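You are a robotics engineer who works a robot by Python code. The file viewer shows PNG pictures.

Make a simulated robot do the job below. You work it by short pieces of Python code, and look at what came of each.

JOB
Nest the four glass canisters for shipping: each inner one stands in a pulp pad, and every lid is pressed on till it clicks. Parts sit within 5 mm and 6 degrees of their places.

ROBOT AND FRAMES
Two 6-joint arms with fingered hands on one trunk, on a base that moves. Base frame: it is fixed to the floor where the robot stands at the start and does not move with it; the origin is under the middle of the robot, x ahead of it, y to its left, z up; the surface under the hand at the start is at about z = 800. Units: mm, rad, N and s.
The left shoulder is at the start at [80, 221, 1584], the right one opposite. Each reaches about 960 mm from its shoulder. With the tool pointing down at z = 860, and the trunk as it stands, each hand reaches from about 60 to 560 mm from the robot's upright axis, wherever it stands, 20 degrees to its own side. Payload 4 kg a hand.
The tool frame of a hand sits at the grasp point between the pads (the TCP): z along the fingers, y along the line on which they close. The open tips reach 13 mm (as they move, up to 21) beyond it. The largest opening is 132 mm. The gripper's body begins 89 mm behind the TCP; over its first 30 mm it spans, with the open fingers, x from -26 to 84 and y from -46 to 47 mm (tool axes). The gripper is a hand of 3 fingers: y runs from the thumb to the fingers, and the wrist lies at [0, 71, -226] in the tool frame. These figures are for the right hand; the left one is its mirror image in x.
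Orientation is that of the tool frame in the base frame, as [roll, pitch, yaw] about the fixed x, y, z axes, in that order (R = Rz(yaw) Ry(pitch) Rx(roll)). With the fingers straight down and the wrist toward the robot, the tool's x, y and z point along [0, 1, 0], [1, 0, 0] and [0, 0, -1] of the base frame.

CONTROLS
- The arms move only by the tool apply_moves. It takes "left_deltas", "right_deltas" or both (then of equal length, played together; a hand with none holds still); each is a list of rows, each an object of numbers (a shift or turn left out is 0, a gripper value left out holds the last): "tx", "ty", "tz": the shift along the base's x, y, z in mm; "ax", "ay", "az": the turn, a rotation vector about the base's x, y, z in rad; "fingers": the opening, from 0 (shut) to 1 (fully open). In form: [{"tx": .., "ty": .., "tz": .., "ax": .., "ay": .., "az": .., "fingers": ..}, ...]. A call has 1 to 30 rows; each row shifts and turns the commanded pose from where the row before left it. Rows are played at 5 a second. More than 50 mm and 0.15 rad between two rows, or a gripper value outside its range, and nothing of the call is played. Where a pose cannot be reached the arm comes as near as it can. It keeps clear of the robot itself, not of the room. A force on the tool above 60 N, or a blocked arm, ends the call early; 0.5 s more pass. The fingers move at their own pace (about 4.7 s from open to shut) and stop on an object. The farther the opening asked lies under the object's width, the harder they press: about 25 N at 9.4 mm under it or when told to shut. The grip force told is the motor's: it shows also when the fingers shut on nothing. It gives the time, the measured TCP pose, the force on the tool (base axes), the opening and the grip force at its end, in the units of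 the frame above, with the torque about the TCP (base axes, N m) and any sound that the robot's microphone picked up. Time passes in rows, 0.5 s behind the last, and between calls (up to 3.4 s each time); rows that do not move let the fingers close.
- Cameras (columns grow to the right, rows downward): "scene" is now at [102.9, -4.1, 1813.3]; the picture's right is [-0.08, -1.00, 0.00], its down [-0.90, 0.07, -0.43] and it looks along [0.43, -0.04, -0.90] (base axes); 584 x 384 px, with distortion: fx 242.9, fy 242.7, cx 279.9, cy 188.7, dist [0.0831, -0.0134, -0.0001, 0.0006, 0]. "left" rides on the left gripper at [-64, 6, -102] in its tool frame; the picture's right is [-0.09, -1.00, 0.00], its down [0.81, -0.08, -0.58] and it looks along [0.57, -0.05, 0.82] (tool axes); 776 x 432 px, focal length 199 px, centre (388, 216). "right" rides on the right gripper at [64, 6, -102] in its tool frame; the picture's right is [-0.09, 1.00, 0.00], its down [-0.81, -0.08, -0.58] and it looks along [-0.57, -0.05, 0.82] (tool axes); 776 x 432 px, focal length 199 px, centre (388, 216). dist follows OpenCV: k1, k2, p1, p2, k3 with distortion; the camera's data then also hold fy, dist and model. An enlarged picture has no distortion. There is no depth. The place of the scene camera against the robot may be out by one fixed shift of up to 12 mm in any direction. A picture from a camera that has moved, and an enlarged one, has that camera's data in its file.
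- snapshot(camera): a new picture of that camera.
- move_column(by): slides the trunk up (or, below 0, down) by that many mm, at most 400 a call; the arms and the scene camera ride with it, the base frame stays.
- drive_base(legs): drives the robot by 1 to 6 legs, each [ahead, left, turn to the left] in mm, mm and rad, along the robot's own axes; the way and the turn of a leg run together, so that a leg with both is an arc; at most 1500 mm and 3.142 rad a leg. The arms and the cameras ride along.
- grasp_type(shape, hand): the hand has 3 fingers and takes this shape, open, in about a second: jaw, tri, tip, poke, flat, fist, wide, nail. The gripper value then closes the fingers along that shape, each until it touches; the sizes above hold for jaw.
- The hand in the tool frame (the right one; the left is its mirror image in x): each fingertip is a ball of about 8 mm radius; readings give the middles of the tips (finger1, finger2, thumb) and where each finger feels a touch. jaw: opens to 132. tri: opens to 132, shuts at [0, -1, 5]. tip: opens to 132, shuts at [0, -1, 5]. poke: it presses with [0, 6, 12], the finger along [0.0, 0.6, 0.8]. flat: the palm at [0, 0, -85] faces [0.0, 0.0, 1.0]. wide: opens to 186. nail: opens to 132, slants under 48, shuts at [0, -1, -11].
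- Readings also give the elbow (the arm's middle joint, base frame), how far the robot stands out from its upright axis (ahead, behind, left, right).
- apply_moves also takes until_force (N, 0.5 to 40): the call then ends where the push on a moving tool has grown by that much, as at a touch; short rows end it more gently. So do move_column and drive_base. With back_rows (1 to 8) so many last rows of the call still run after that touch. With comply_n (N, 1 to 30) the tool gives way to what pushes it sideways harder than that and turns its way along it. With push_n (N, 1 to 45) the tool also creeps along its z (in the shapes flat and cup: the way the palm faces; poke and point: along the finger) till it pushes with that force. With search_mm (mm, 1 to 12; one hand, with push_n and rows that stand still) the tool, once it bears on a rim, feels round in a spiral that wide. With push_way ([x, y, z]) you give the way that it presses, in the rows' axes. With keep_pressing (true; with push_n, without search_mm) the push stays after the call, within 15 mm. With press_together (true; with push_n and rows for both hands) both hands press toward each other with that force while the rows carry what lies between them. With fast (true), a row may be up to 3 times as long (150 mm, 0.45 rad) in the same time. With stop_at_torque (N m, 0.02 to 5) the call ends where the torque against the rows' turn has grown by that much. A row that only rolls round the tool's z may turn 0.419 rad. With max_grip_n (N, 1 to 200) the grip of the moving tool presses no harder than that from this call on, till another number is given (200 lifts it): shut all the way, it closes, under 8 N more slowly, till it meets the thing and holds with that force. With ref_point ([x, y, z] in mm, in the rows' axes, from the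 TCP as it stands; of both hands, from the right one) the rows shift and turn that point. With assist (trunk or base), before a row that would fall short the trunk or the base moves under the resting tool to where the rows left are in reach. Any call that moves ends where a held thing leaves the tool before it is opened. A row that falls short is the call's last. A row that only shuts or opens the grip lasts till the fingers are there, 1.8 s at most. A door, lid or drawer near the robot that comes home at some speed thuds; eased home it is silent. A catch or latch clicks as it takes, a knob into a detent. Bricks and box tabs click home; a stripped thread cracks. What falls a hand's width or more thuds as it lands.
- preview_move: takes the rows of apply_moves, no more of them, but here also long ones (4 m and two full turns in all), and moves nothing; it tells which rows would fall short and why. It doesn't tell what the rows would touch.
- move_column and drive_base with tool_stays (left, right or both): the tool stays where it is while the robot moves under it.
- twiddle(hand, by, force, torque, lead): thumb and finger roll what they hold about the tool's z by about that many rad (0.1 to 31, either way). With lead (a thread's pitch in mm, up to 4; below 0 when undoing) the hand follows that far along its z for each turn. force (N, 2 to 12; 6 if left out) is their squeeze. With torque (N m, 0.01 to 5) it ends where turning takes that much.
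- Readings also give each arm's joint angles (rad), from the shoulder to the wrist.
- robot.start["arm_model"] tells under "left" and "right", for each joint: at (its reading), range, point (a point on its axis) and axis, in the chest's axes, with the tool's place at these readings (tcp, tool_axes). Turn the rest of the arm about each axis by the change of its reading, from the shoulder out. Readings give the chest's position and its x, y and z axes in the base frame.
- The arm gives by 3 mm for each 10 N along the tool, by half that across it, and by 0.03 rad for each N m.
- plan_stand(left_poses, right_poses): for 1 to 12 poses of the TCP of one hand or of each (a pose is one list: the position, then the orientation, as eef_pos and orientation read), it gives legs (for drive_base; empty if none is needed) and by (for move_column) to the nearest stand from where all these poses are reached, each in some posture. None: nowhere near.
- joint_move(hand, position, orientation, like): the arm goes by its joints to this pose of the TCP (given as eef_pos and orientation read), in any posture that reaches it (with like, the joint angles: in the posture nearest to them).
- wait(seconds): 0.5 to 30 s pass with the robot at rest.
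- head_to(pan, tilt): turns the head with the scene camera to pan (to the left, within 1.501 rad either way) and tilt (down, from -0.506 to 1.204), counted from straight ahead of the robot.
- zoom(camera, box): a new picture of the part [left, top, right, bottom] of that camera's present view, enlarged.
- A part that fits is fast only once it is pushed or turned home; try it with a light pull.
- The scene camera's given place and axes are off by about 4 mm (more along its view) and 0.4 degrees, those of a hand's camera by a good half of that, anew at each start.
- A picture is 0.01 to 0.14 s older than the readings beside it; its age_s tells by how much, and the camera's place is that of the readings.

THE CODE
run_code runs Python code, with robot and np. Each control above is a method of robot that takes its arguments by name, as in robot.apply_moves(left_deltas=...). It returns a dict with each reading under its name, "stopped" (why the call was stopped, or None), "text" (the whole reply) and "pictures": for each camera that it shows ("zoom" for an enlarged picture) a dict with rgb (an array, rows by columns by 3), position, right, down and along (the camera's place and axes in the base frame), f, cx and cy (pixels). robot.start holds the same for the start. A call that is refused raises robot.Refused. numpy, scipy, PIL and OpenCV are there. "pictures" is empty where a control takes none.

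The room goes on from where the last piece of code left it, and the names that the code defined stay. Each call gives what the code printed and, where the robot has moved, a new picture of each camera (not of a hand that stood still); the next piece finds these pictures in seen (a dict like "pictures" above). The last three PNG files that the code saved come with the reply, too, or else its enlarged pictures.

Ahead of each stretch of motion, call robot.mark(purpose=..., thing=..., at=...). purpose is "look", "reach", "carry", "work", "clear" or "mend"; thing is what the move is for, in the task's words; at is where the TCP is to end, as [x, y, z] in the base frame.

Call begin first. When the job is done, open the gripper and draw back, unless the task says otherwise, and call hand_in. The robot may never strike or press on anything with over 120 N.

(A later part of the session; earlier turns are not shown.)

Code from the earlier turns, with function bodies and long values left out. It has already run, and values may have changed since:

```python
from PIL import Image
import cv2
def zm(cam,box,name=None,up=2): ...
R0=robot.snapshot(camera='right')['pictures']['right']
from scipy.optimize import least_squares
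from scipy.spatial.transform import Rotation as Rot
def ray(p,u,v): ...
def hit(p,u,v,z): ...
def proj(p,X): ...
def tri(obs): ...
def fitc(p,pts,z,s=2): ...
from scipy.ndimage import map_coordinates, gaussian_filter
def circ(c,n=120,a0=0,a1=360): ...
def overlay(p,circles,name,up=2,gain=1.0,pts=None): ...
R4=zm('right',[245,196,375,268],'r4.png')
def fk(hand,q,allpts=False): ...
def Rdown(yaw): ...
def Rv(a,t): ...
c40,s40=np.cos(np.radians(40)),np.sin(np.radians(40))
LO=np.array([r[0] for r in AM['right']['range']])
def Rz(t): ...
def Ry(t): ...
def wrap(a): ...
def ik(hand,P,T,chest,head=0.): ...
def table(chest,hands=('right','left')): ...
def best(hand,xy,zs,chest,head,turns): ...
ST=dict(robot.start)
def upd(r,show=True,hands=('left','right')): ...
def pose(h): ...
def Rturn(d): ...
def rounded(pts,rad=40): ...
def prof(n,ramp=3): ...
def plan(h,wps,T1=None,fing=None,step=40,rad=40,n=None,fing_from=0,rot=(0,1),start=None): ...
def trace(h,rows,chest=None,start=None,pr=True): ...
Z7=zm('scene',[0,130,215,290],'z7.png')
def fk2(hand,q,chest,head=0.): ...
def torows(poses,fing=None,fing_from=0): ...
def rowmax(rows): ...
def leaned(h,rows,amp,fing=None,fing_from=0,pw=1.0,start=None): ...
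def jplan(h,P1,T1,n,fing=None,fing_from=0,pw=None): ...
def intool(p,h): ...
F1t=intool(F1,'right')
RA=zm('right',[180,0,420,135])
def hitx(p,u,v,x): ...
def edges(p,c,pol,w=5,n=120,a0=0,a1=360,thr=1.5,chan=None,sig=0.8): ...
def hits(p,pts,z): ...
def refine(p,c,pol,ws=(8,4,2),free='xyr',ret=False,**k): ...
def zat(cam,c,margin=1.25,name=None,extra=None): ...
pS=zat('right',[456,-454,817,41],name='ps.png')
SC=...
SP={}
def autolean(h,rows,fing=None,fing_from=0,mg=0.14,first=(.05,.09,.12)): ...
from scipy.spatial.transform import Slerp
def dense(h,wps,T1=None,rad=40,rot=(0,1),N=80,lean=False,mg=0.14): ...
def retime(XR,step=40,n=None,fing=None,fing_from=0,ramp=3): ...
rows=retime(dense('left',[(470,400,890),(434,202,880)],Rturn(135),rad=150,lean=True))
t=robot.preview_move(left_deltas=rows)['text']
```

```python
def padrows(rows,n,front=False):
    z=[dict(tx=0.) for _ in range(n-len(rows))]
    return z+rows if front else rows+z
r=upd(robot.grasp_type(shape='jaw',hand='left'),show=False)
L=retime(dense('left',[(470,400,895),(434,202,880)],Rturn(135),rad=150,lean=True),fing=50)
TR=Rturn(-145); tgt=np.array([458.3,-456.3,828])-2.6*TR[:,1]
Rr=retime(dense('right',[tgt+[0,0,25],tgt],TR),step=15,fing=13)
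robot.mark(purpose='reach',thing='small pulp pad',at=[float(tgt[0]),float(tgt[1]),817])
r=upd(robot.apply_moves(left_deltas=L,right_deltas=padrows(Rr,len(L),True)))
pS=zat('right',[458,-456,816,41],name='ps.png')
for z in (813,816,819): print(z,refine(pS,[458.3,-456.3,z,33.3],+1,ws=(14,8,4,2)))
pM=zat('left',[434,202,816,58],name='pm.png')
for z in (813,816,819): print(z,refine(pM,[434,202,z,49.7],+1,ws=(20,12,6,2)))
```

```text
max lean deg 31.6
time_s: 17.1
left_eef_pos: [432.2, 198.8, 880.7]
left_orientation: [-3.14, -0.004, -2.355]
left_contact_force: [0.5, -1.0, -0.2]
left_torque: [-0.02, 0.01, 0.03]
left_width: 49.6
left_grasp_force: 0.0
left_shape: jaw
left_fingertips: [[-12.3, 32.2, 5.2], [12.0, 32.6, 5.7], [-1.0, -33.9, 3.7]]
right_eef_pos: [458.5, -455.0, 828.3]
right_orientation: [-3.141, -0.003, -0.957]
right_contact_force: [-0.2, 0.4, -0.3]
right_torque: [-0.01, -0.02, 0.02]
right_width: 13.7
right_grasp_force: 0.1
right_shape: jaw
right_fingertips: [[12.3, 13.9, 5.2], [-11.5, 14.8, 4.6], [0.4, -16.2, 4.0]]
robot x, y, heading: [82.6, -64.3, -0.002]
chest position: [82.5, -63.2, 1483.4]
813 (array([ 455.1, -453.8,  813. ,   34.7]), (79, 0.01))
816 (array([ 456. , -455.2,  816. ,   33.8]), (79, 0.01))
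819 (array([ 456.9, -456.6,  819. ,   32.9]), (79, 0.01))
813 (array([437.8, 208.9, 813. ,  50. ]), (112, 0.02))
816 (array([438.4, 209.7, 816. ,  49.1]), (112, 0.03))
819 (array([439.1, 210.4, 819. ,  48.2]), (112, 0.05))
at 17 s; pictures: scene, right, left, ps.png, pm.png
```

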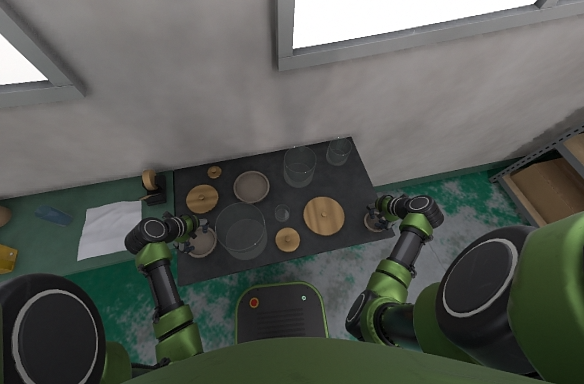

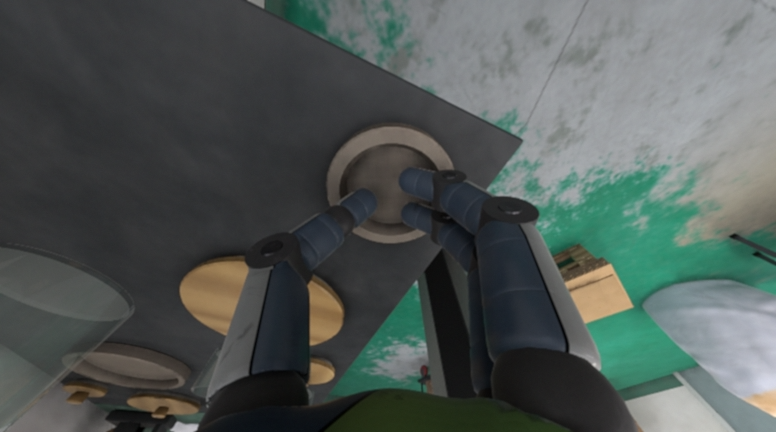

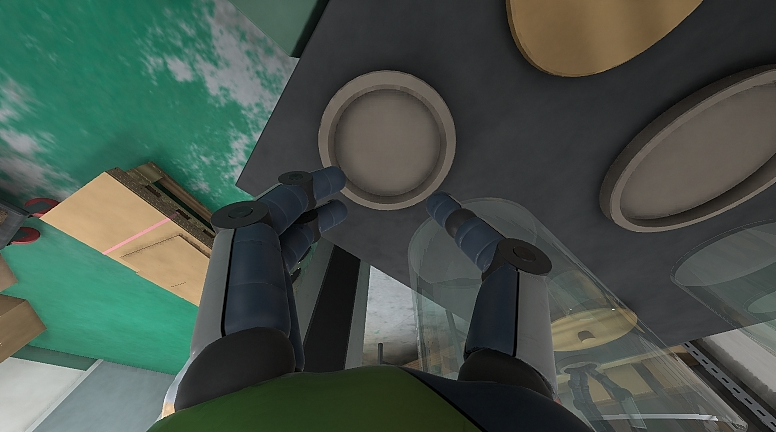

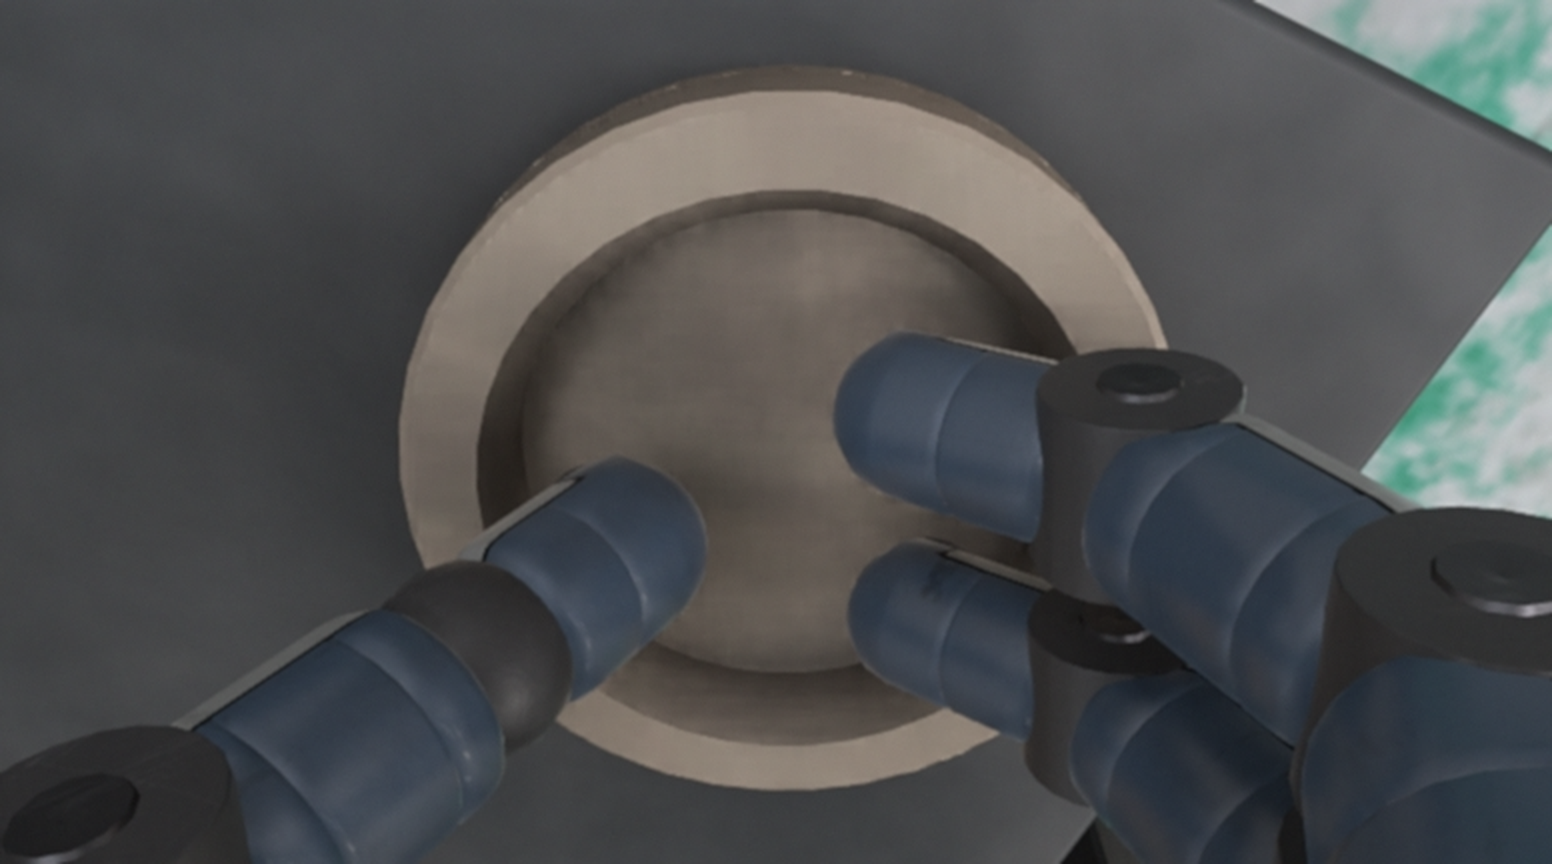

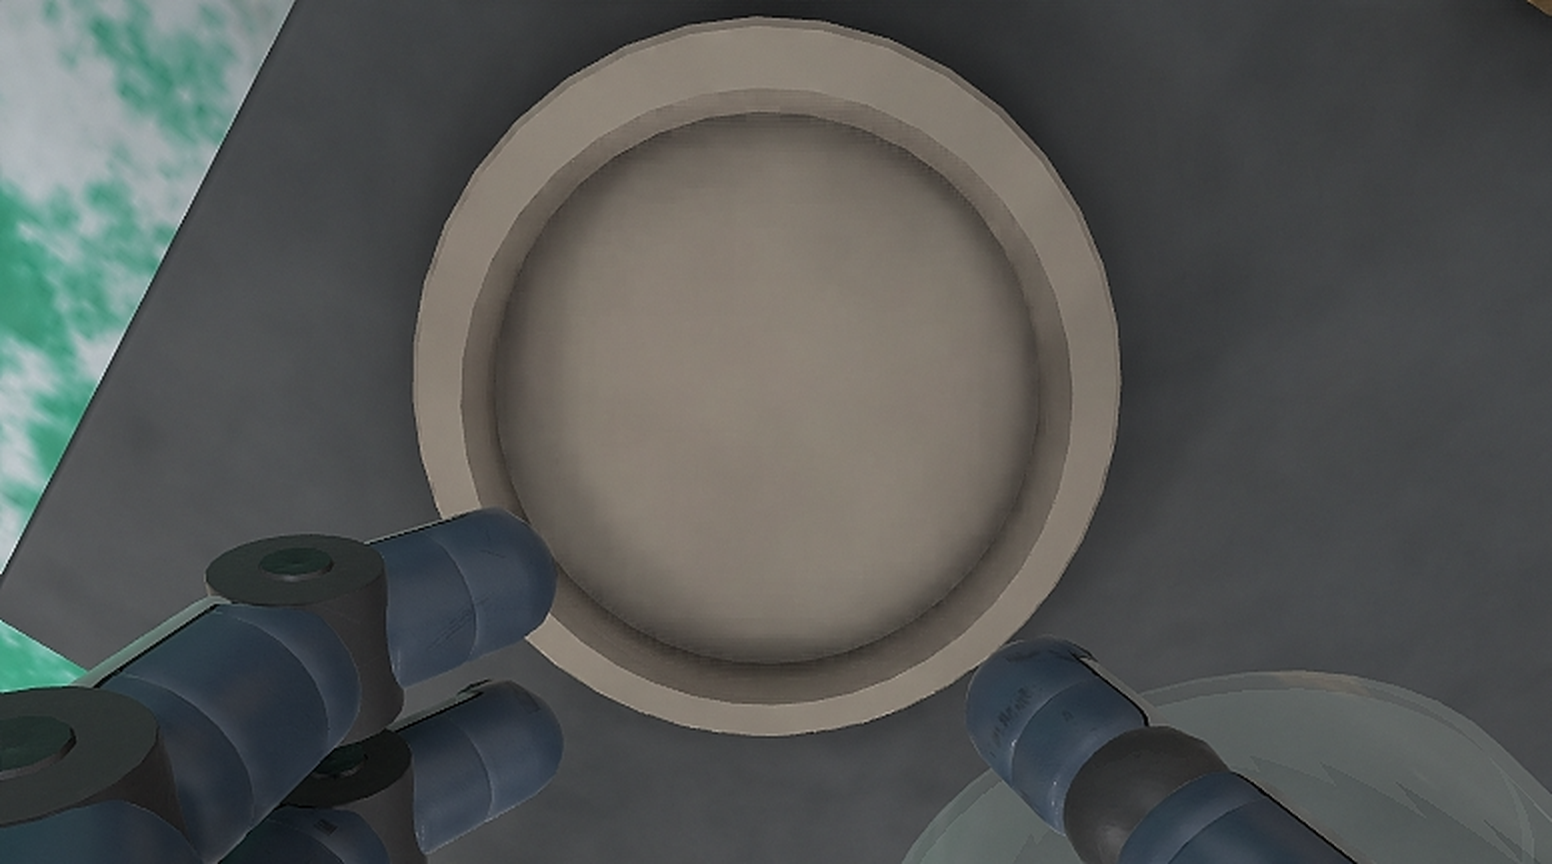

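```python
def camtool(p,st,h):
    P=np.array(st[h+'_eef_pos']);R=Rot.from_euler('xyz',st[h+'_orientation']).as_matrix()
    return R.T@(p['position']-P),R.T@np.c_[p['right'],p['down'],p['along']]
CT={'right':[camtool(R0,robot.start,'right'),(F1t['position'],np.c_[F1t['right'],F1t['down'],F1t['along']]),camtool(pS,ST,'right')],
    'left':[camtool(robot.start['pictures']['left'],robot.start,'left'),camtool(pM,ST,'left')]}
for h in CT:
    for a,b in CT[h]: print(h,np.round(a,2),np.round(b[:,2],4),np.round(b[:,0],4))
pSt=intool(pS,'right');pMt=intool(pM,'left')
print(refine(pSt,[-1,2,11,33.3],+1,ws=(14,8,4,2),free='xyz'))
print(refine(pMt,[-11,3,66,49.7],+1,ws=(14,8,4,2),free='xyz'))
def balls(pt,tips,name):
    im=cv2.resize(pt['rgb'],None,fx=2,fy=2,interpolation=cv2.INTER_CUBIC)
    for t in np.array(tips,float):
        d=t-pt['position'];d/=np.linalg.norm(d);a=np.cross(d,[0,1,0]);a/=np.linalg.norm(a);b=np.cross(d,a)
        for th in np.linspace(0,2*np.pi,40):
            u,v=proj(pt,t+8*(a*np.cos(th)+b*np.sin(th)))[0]*2;cv2.circle(im,(int(u),int(v)),1,(255,0,0),-1)
    Image.fromarray(im).save(name)
balls(pSt,ST['right_fingertips'],'b1.png');balls(pMt,ST['left_fingertips'],'b2.png')
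```

```text
right [  63.89    5.51 -103.08] [-0.5726 -0.0511  0.8183] [-0.0933  0.9957 -0.0032]
right [  63.05    6.58 -103.55] [-0.5738 -0.0537  0.8172] [-9.210e-02  9.958e-01  8.000e-04]
right [  63.11    5.78 -102.11] [-0.5721 -0.0516  0.8186] [-0.0928  0.9957 -0.0022]
left [ -62.21    4.36 -101.58] [ 0.5751 -0.0524  0.8164] [-0.0924 -0.9957  0.0012]
left [ -66.21    7.54 -101.68] [ 0.5738 -0.0526  0.8173] [-0.0931 -0.9956  0.0013]
(array([-0.3,  2.2, 10.5, 33.3]), (79, 0.03))
(array([-11.7,   3.3,  66.8,  49.7]), (112, 0.05))
at 17 s; pictures: b1.png, b2.png
```

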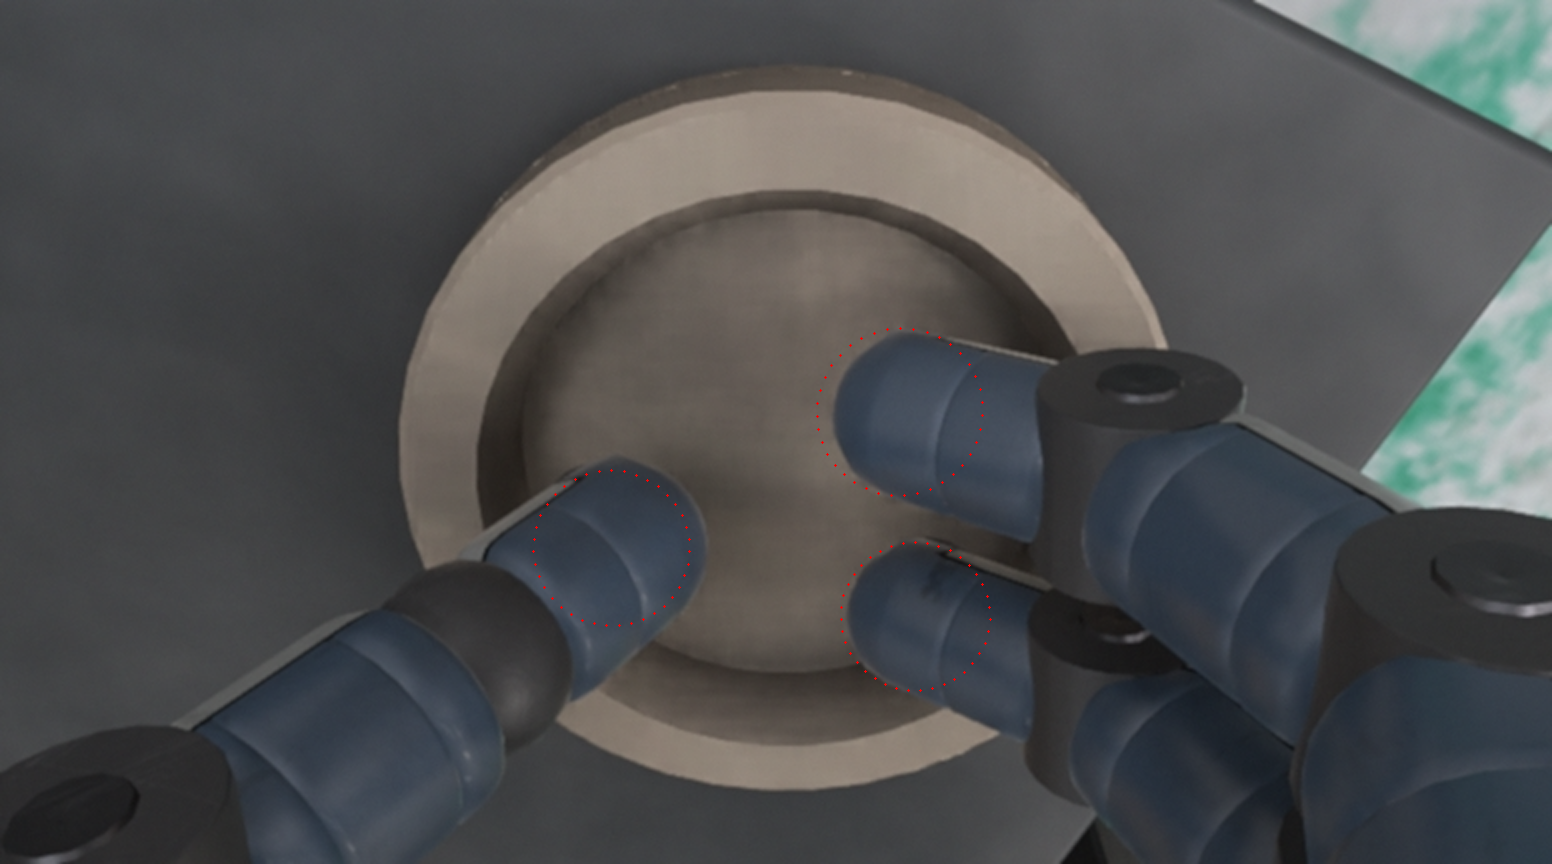

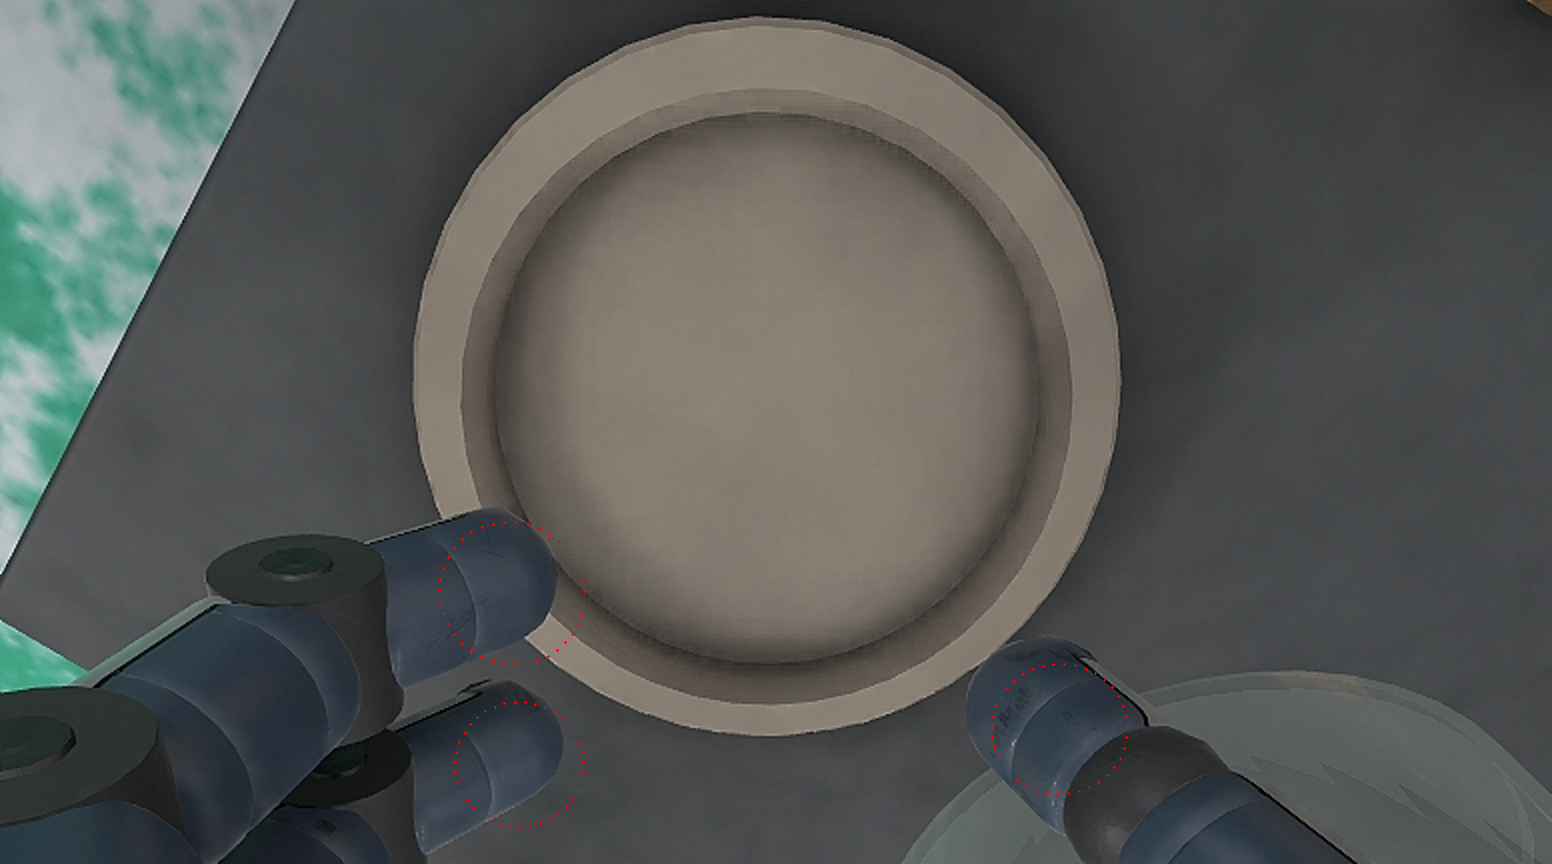

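```python
def orth(M): u,_,v=np.linalg.svd(M); return u@v
CAM={'right':(np.array([63.4,4.8,-102.5]),orth(sum(b for a,b in CT['right']))),'left':(np.array([-63.8,4.9,-102.]),orth(sum(b for a,b in CT['left'])))}
def tl(p,h):
    q=dict(p);q['position']=CAM[h][0].copy();q['right'],q['down'],q['along']=CAM[h][1].T.copy();return q
def bs(p,h):
    P,R=pose(h);q=dict(p);q['position']=P+R@CAM[h][0];q['right'],q['down'],q['along']=(R@CAM[h][1]).T.copy();return q
def mv(h,rows,show=True,**k): return upd(robot.apply_moves(**{h+'_deltas':rows},**k),show,hands=[h])
robot.mark(purpose='reach',thing='small pulp pad',at=[458,-455,819])
r=mv('right',[dict(tz=-3),dict(tz=-3),dict(tz=-2),dict(tz=-1.2),dict(tz=-1),dict(tz=-1),dict(tz=-1),dict(tz=-1)],until_force=2)
```

```text
time_s: 18.7
right_eef_pos: [458.7, -454.0, 819.1]
right_orientation: [-3.141, -0.003, -0.957]
right_contact_force: [0.7, 0.3, 0.2]
right_torque: [0.05, 0.0, 0.01]
right_width: 13.7
right_grasp_force: 0.0
right_shape: jaw
right_fingertips: [[12.3, 13.9, 5.2], [-11.5, 14.8, 4.6], [0.4, -16.2, 4.0]]
robot x, y, heading: [82.6, -64.3, -0.002]
chest position: [82.5, -63.3, 1483.4]
stopped in row 6 (right hand): the force on the tool changed by as much as was asked; the commanded pose now lies on the row's line, as far along as the tool got
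at 19 s; pictures: scene, right
```

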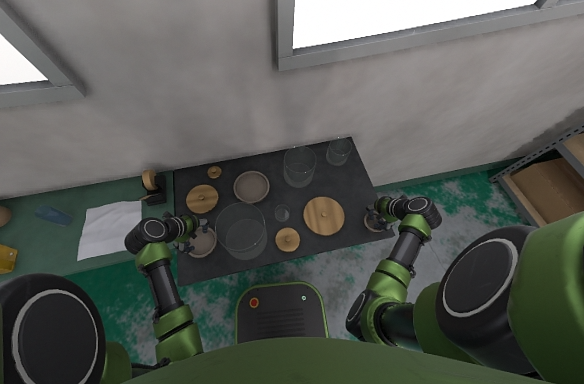

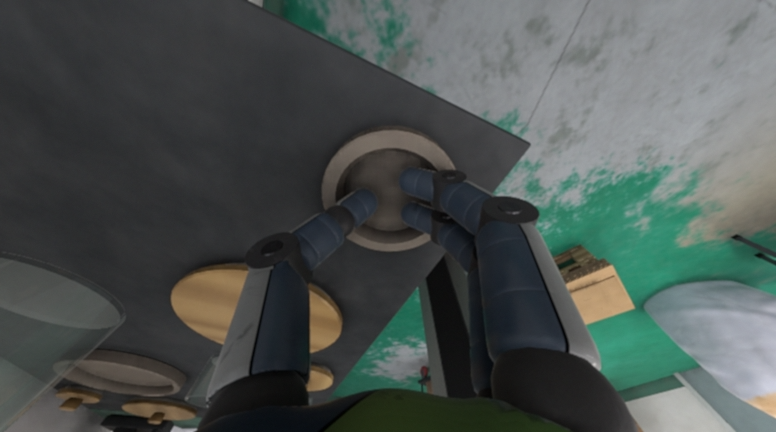

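```python
p=tl(zm('right',[270,125,510,258]),'right');print(refine(p,[0,1,1,33.3],+1,ws=(14,8,4,2),free='xyz'))
r=mv('right',[dict(tz=0.3,fingers=27/132),dict(tz=0),dict(tz=0)])
p=tl(zm('right',[270,125,510,258],'g.png'),'right');print(refine(p,[0,1,1,33.3],+1,ws=(14,8,4,2),free='xyz'))
```

```text
(array([ 0.1,  0.7,  1. , 33.3]), (84, 0.04))
time_s: 20.0
right_eef_pos: [459.7, -454.7, 819.4]
right_orientation: [3.14, -0.003, -0.957]
right_contact_force: [-0.3, 0.4, 1.3]
right_mean force: [-0.33, 0.0, 0.86]
right_torque: [-0.01, 0.03, 0.01]
right_width: 26.1
right_grasp_force: 0.0
right_shape: jaw
right_fingertips: [[11.9, 19.7, 5.1], [-11.9, 20.2, 5.3], [0.2, -20.6, 4.2]]
right_touch: [[15.2, 29.0, 5.4], [-13.1, 33.3, 4.1], [2.7, -29.5, 8.4]]
robot x, y, heading: [82.6, -64.3, -0.002]
chest position: [82.4, -63.1, 1483.4]
(array([ 1. ,  0.7,  1.2, 33.3]), (79, 0.08))
at 20 s; pictures: scene, right, g.png
```

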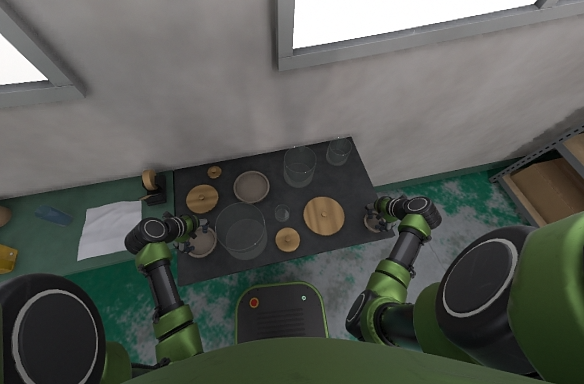

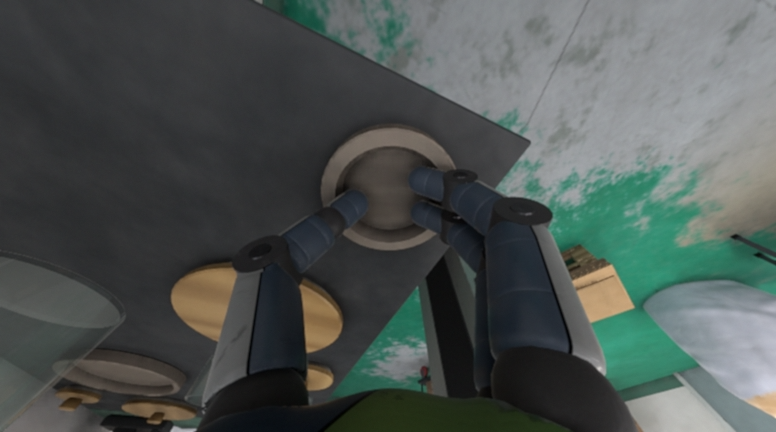

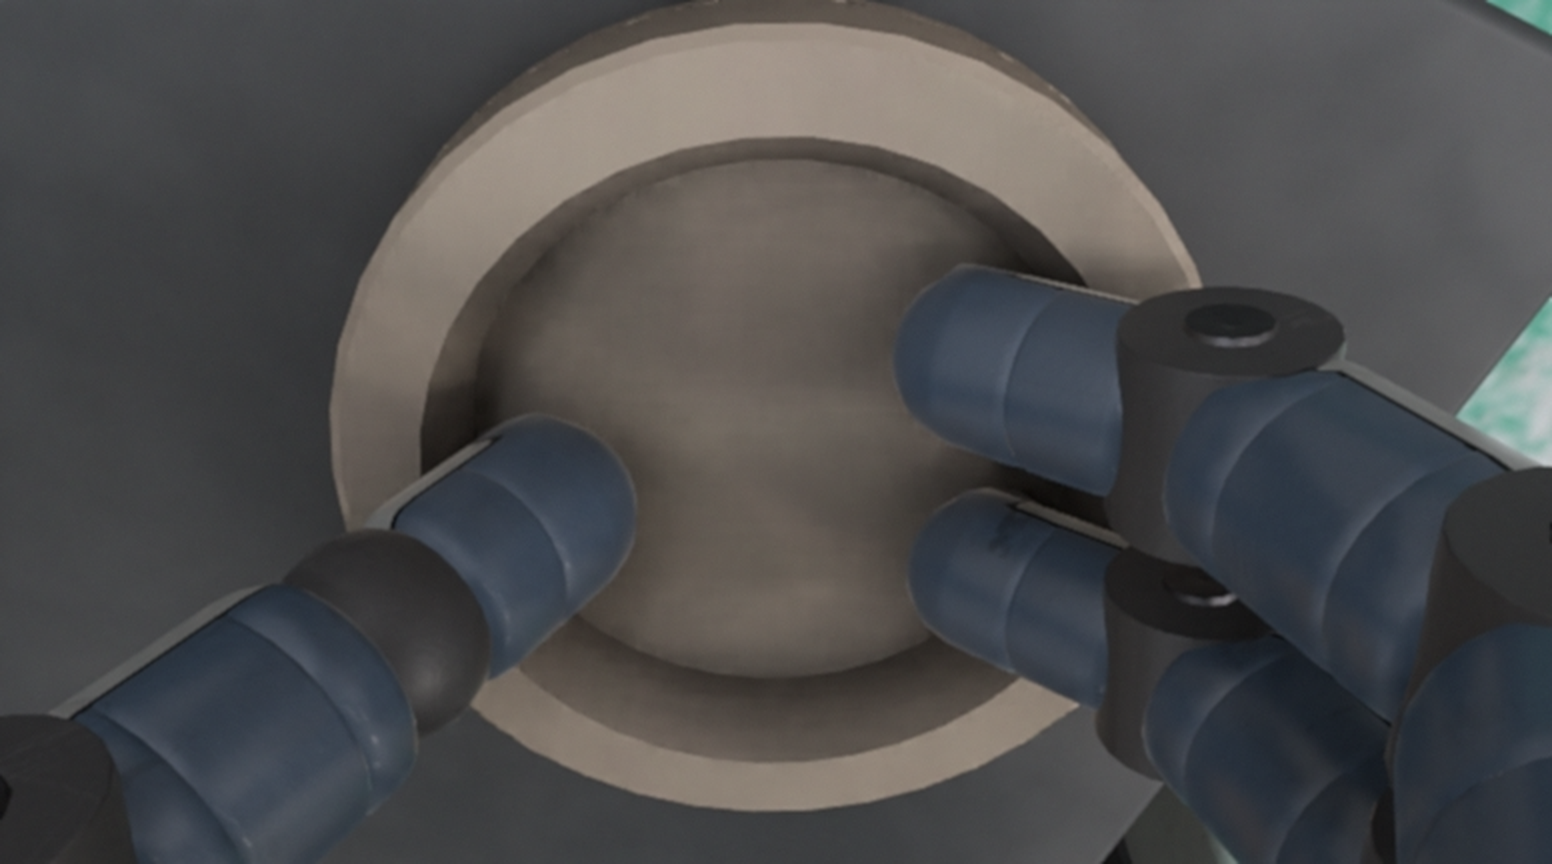

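```python
robot.mark(purpose='carry',thing='small pulp pad',at=[767,-369,880])
r=mv('right',[dict(fingers=30.5/132),dict(tz=3),dict(tz=7),dict(tz=8)])
p=tl(zm('right',[270,120,520,259],'g.png'),'right');print(refine(p,[0,1,1,33.3],+1,ws=(14,8,4,2),free='xyz'))
```

```text
time_s: 21.6
right_eef_pos: [460.0, -456.0, 838.4]
right_orientation: [-3.141, -0.003, -0.957]
right_contact_force: [0.2, -0.3, -0.6]
right_torque: [0.0, -0.01, -0.02]
right_width: 28.8
right_grasp_force: 0.1
right_shape: jaw
right_fingertips: [[11.9, 19.7, 5.1], [-11.9, 20.9, 3.8], [-0.1, -21.1, 3.4]]
right_touch: [[16.8, 26.8, 8.7], [-14.9, 29.3, 6.9], [2.8, -28.9, 7.6]]
robot x, y, heading: [82.6, -64.3, -0.002]
chest position: [82.5, -63.2, 1483.4]
(array([ 1.1,  0.7,  0.8, 33.3]), (81, 0.12))
at 22 s; pictures: scene, right, g.png
```

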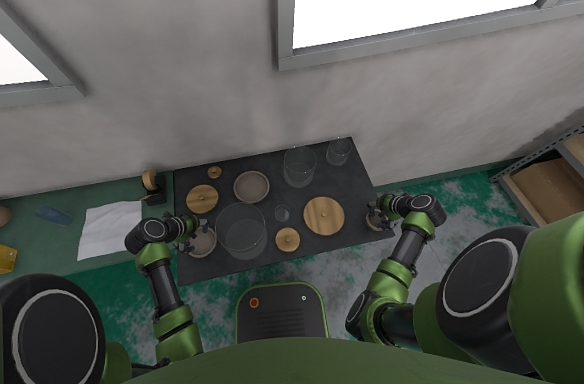

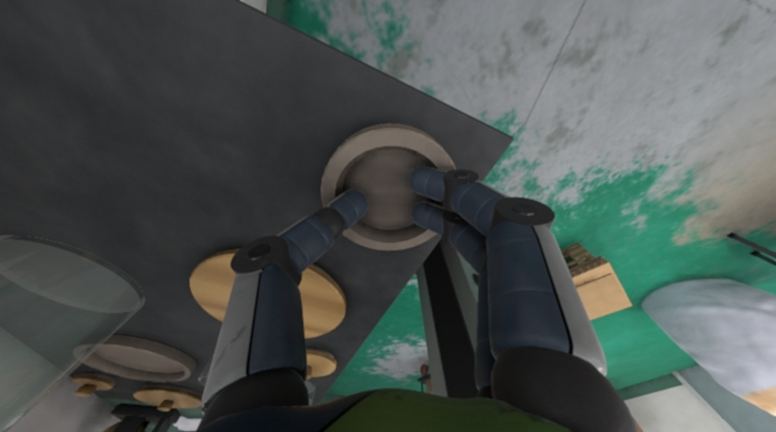

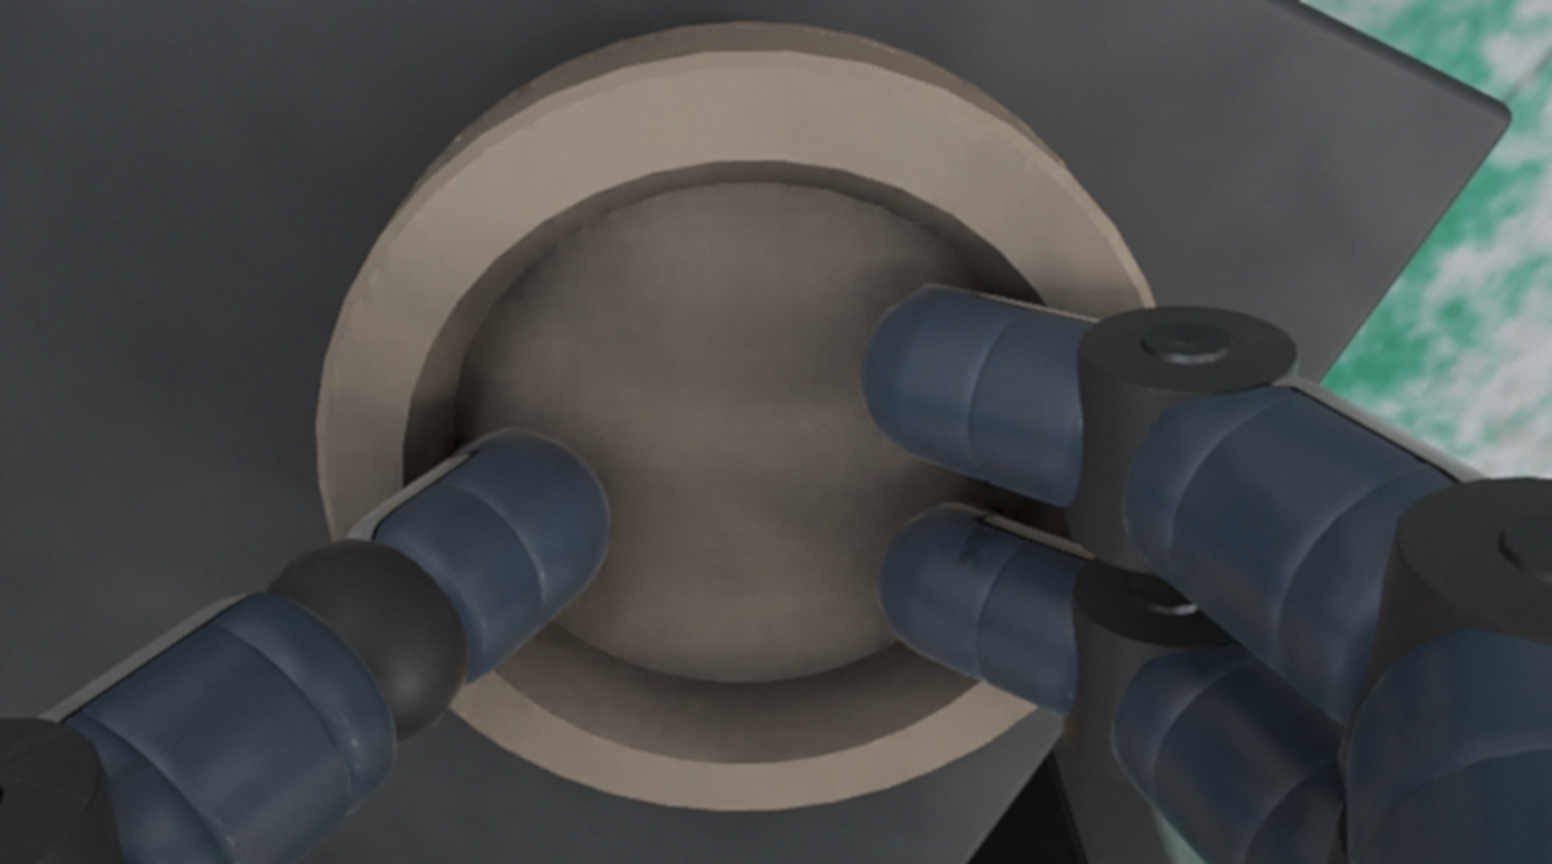

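```python
def xf(p,R,t):
    q=dict(p);q['position']=R.T@(p['position']-t)
    for k in ('right','down','along'): q[k]=R.T@p[k]
    return q
def tiltfit(p,c,pol,ws=(10,5,3,2),**k):
    t=np.array(c[:3],float);ab=np.zeros(2);r=c[3]
    for w in ws:
        pts=edges(xf(p,Rot.from_rotvec([*ab,0]).as_matrix(),t),[0,0,0,r],pol,w=w,n=180,**k)
        f=lambda x: np.linalg.norm(hits(xf(p,Rot.from_rotvec([x[3]/100,x[4]/100,0]).as_matrix(),x[:3]),pts,0)[:,:2],axis=1)-r
        s=least_squares(f,np.r_[t,ab*100],loss='cauchy',f_scale=.15);t=s.x[:3];ab=s.x[3:]/100
    return np.round(t,1),np.round(np.degrees(ab),1),len(pts),round(float(np.median(np.abs(s.fun))),3)
print(tiltfit(p,[1,.7,.8,33.3],+1))
rows=retime(dense('right',[(490,-450,925),(766,-368,925)],Rturn(-145),rad=70),step=32)
trace('right',rows);t=robot.preview_move(right_deltas=rows)['text'];print(t)
if t.startswith('every'):
    r=mv('right',rows)
    pc=zm('right',[260,105,530,255],'g.png');p=tl(pc,'right');print(tiltfit(p,[1,.7,.8,33.3],+1))
```

```text
(array([1. , 0.8, 1.2]), array([ 1.1, -0.3]), 123, 0.013)
15 rows, margins [0.6  0.57 0.53 0.51 0.51 0.53 0.57 0.6  0.64 0.68 0.72 0.77 0.8  0.8
 0.81]
every row is in reach
right fingertips at the last pose, as now bent (base frame): [[756.0, -388.0, 919.0], [741.0, -369.0, 920.0], [782.0, -355.0, 921.0]]
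time_s: 25.2
right_eef_pos: [764.0, -367.8, 924.1]
right_orientation: [-3.139, 0.001, -0.958]
right_contact_force: [-0.3, -0.2, -0.2]
right_torque: [-0.03, -0.01, 0.01]
right_width: 27.8
right_grasp_force: 0.0
right_shape: jaw
right_fingertips: [[11.9, 19.7, 5.1], [-12.0, 20.9, 4.7], [0.2, -21.9, 4.5]]
right_touch: [[16.2, 27.2, 9.5], [-16.3, 27.7, 9.1], [2.9, -29.0, 8.2]]
robot x, y, heading: [82.6, -64.3, -0.002]
chest position: [83.6, -63.9, 1483.1]
(array([1. , 0.6, 1.6]), array([1.2, 0.2]), 123, 0.036)
at 25 s; pictures: scene, right, g.png
```

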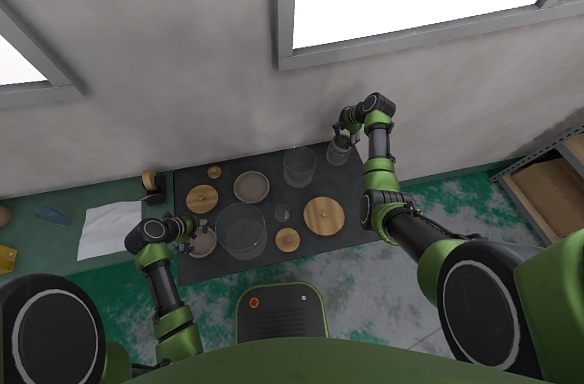

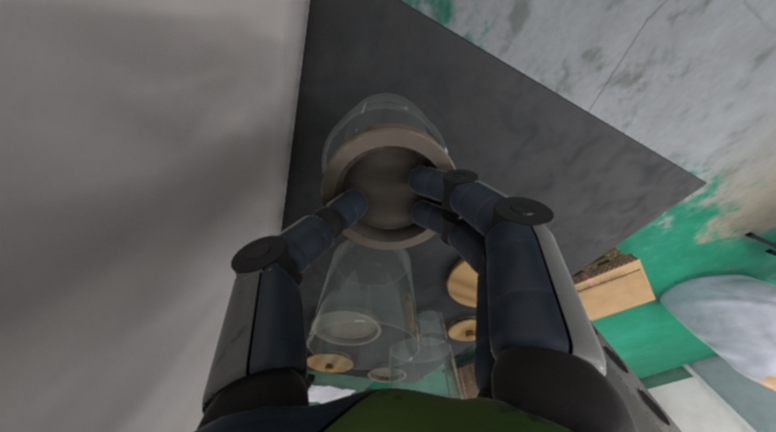

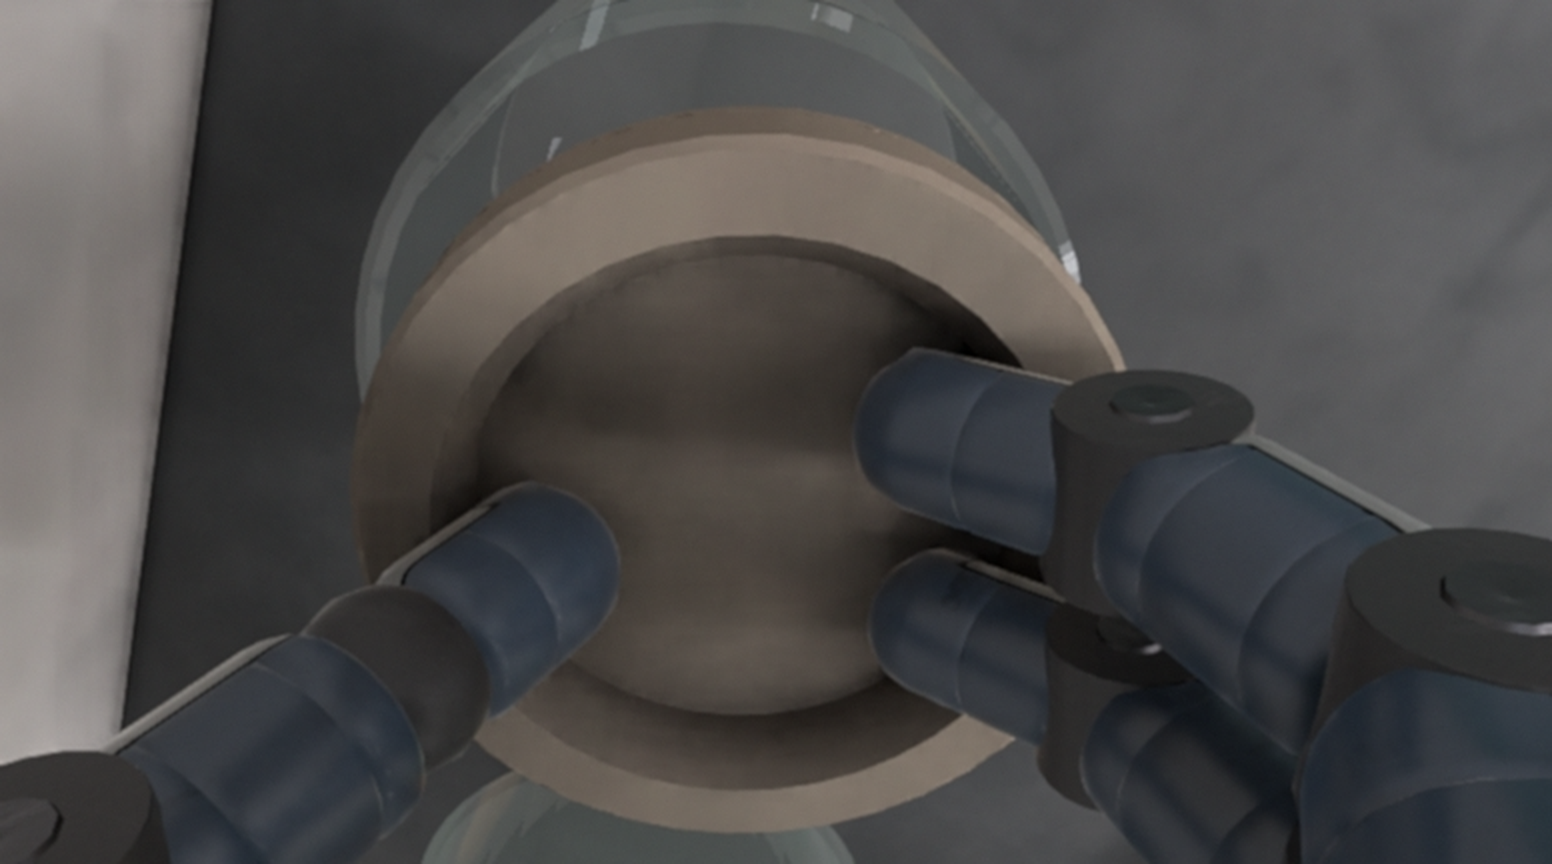

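```python
pc2=zm('right',[275,82,495,204]);p=tl(pc2,'right')
print('hand pts',fitc(tl(pc,'right'),[(355,330),(372,232),(410,155),(1030,185),(1070,245),(1082,285)],39))
for z in (38,40,42):
    a=refine(p,[2,-3,z,45.5],-1,ws=(14,8,4,2),a0=-100,a1=100,thr=.6);b=refine(p,[*a[0][:2],z,42.8],+1,ws=(6,4,2),a0=-100,a1=100,thr=.4);print(z,a,b)
for z in (120,122,124):
    c=refine(p,[2,-3,z,45.5],-1,ws=(14,8,4,2),a0=-45,a1=45,thr=.6,free='xy');print(z,c)
d=refine(p,[2,-3,119,42.5],-1,ws=(10,6,4,2),a0=-110,a1=110,thr=.4);print(d)
overlay(p,[refine(p,[2,-3,40,45.5],-1,ws=(14,8,4,2),a0=-100,a1=100,thr=.6)[0],b[0],c[0],d[0]],'o.png',gain=1.8)
sc=zat('scene',[753,-366,884,45.5],extra=[753,-366,800,45.5],name='s.png',margin=1.5)
```

```text
hand pts [ 0.7 -3.  95.9  0.5]
38 (array([ 3.6, -4.4, 38. , 45.2]), (45, 0.08)) (array([ 4.2, -3.3, 38. , 42.7]), (53, 0.08))
40 (array([ 3.3, -4.6, 40. , 45.6]), (46, 0.06)) (array([ 3.9, -4. , 40. , 42.5]), (43, 0.1))
42 (array([ 2.7, -4.2, 42. , 46.6]), (51, 0.1)) (array([ 3.2, -4.5, 42. , 42.8]), (43, 0.11))
120 (array([  5. ,  -2.1, 120. ,  45.5]), (110, 0.05))
122 (array([  4.9,  -2.1, 122. ,  45.5]), (109, 0.06))
124 (array([  4.8,  -2.2, 124. ,  45.5]), (109, 0.08))
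(array([ -0.5,  -4. , 119. ,  43.5]), (31, 0.19))
at 25 s; pictures: o.png, s.png
```

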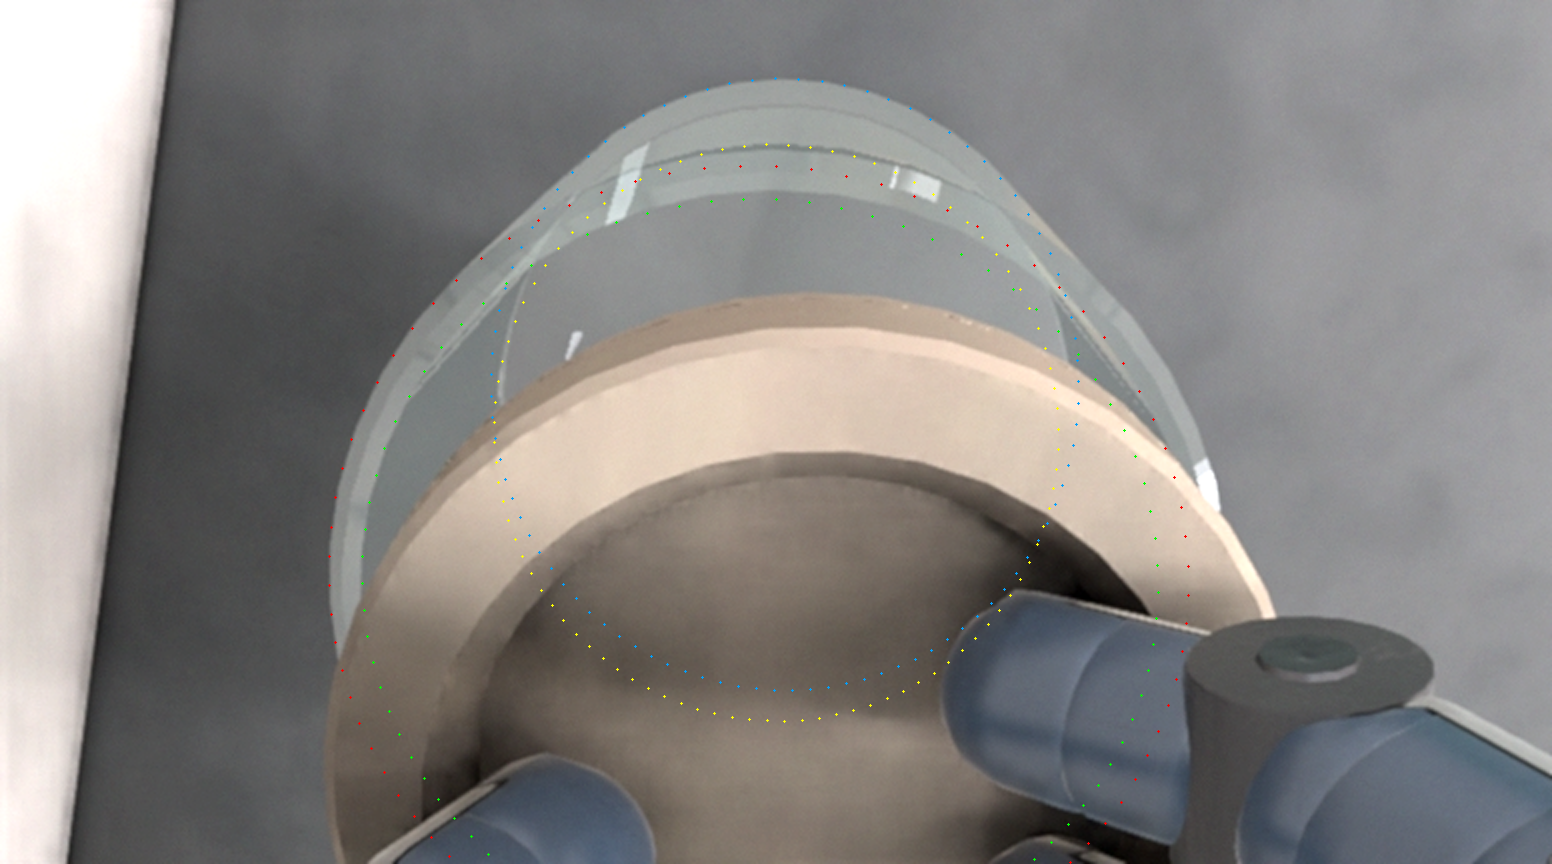

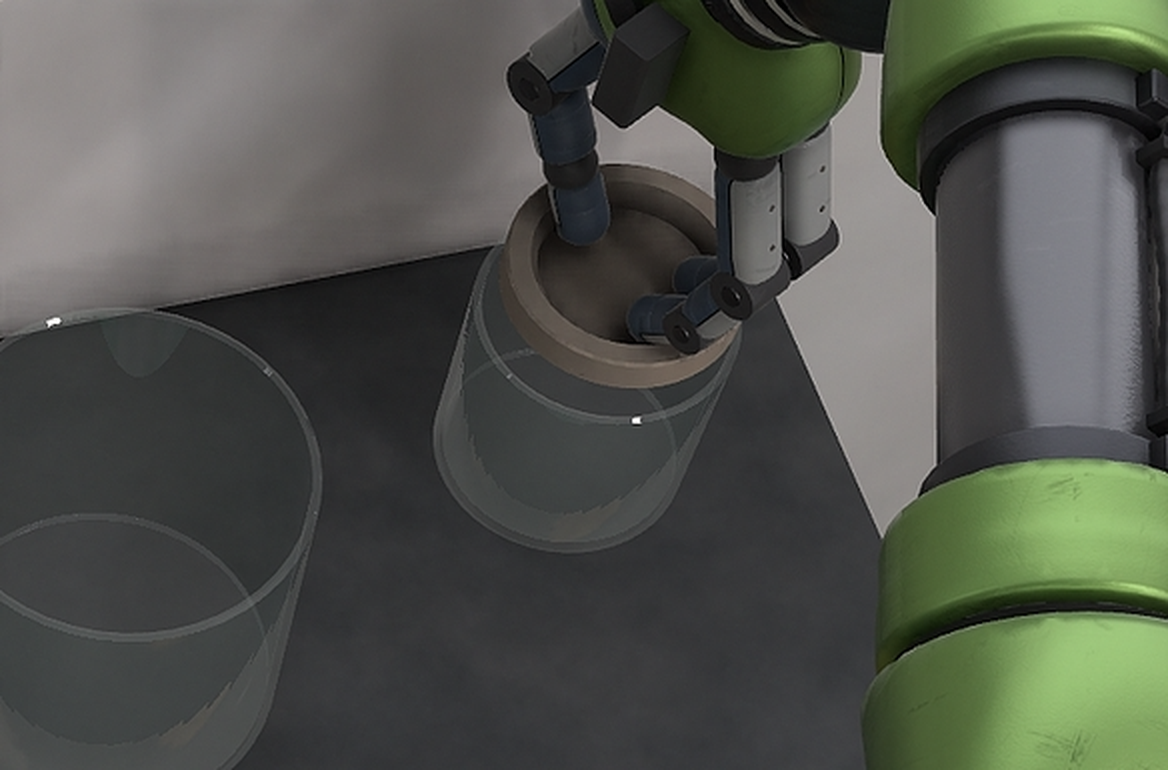

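```python
po=[(329,560),(340,660),(350,445),(378,378),(412,328),(1115,300),(1165,360),(1208,458),(1220,508)]
pi_=[(362,560),(372,470),(410,395),(615,225),(680,203),(780,190),(1160,420)]
for z in (34,36,38,40):
    a=fitc(p,po,z);b=fitc(p,pi_,z)
    A_=refine(p,[a[0],a[1],z,a[2]/2],-1,ws=(4,3,2),a0=-100,a1=100,thr=.6);B_=refine(p,[b[0],b[1],z,b[2]/2],+1,ws=(4,3,2),a0=-100,a1=100,thr=.4)
    print(z,a,b,A_,B_)
print('foot',[refine(p,[5,-2,z,45.5],-1,ws=(4,2),a0=-50,a1=50,thr=.6) for z in (120,124)])
print('pad outer',refine(p,[1,.6,2.5,41],-1,ws=(6,3,2),a0=-130,a1=-70,thr=.6,free='r'))
overlay(p,[A_[0],B_[0]],'o.png',gain=1.8)
print('scene pad in',[refine(sc,[753,-366,z,33],+1,ws=(8,4,2)) for z in (920,922)],'rim',refine(sc,[754,-366,884,45.7],-1,ws=(6,3,2),a0=80,a1=230,free='xy',thr=.6))
```

```text
34 [ 5.  -2.4 91.3  0.1] [ 4.2 -2.3 86.4  0.2] (array([ 4.7, -2.4, 34. , 45.7]), (82, 0.04)) (array([ 4.8, -2.4, 34. , 42.6]), (72, 0.03))
36 [ 4.1 -2.5 92.6  0.1] [ 3.3 -2.4 87.6  0.2] (array([ 3.9, -2.5, 36. , 46.4]), (82, 0.04)) (array([ 4. , -2.5, 36. , 43.2]), (71, 0.03))
38 [ 3.3 -2.6 93.9  0.1] [ 2.5 -2.5 88.9  0.2] (array([ 3. , -2.6, 38. , 47.1]), (82, 0.04)) (array([ 3.1, -2.6, 38. , 43.9]), (71, 0.03))
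40 [ 2.4 -2.7 95.3  0.1] [ 1.6 -2.6 90.2  0.2] (array([ 2.2, -2.7, 40. , 47.7]), (82, 0.04)) (array([ 2.3, -2.7, 40. , 44.5]), (71, 0.03))
foot [(array([  4.2,  -2.2, 120. ,  46.2]), (106, 0.0)), (array([  3.2,  -2.3, 124. ,  47. ]), (106, 0.0))]
pad outer (array([ 1. ,  0.6,  2.5, 41.7]), (23, 0.04))
scene pad in [(array([ 748.1, -364.5,  920. ,   32.8]), (83, 0.12)), (array([ 751.3, -364.9,  922. ,   35.5]), (51, 0.2))] rim (array([ 753.9, -365.8,  884. ,   45.7]), (116, 0.03))
at 25 s; pictures: o.png
```

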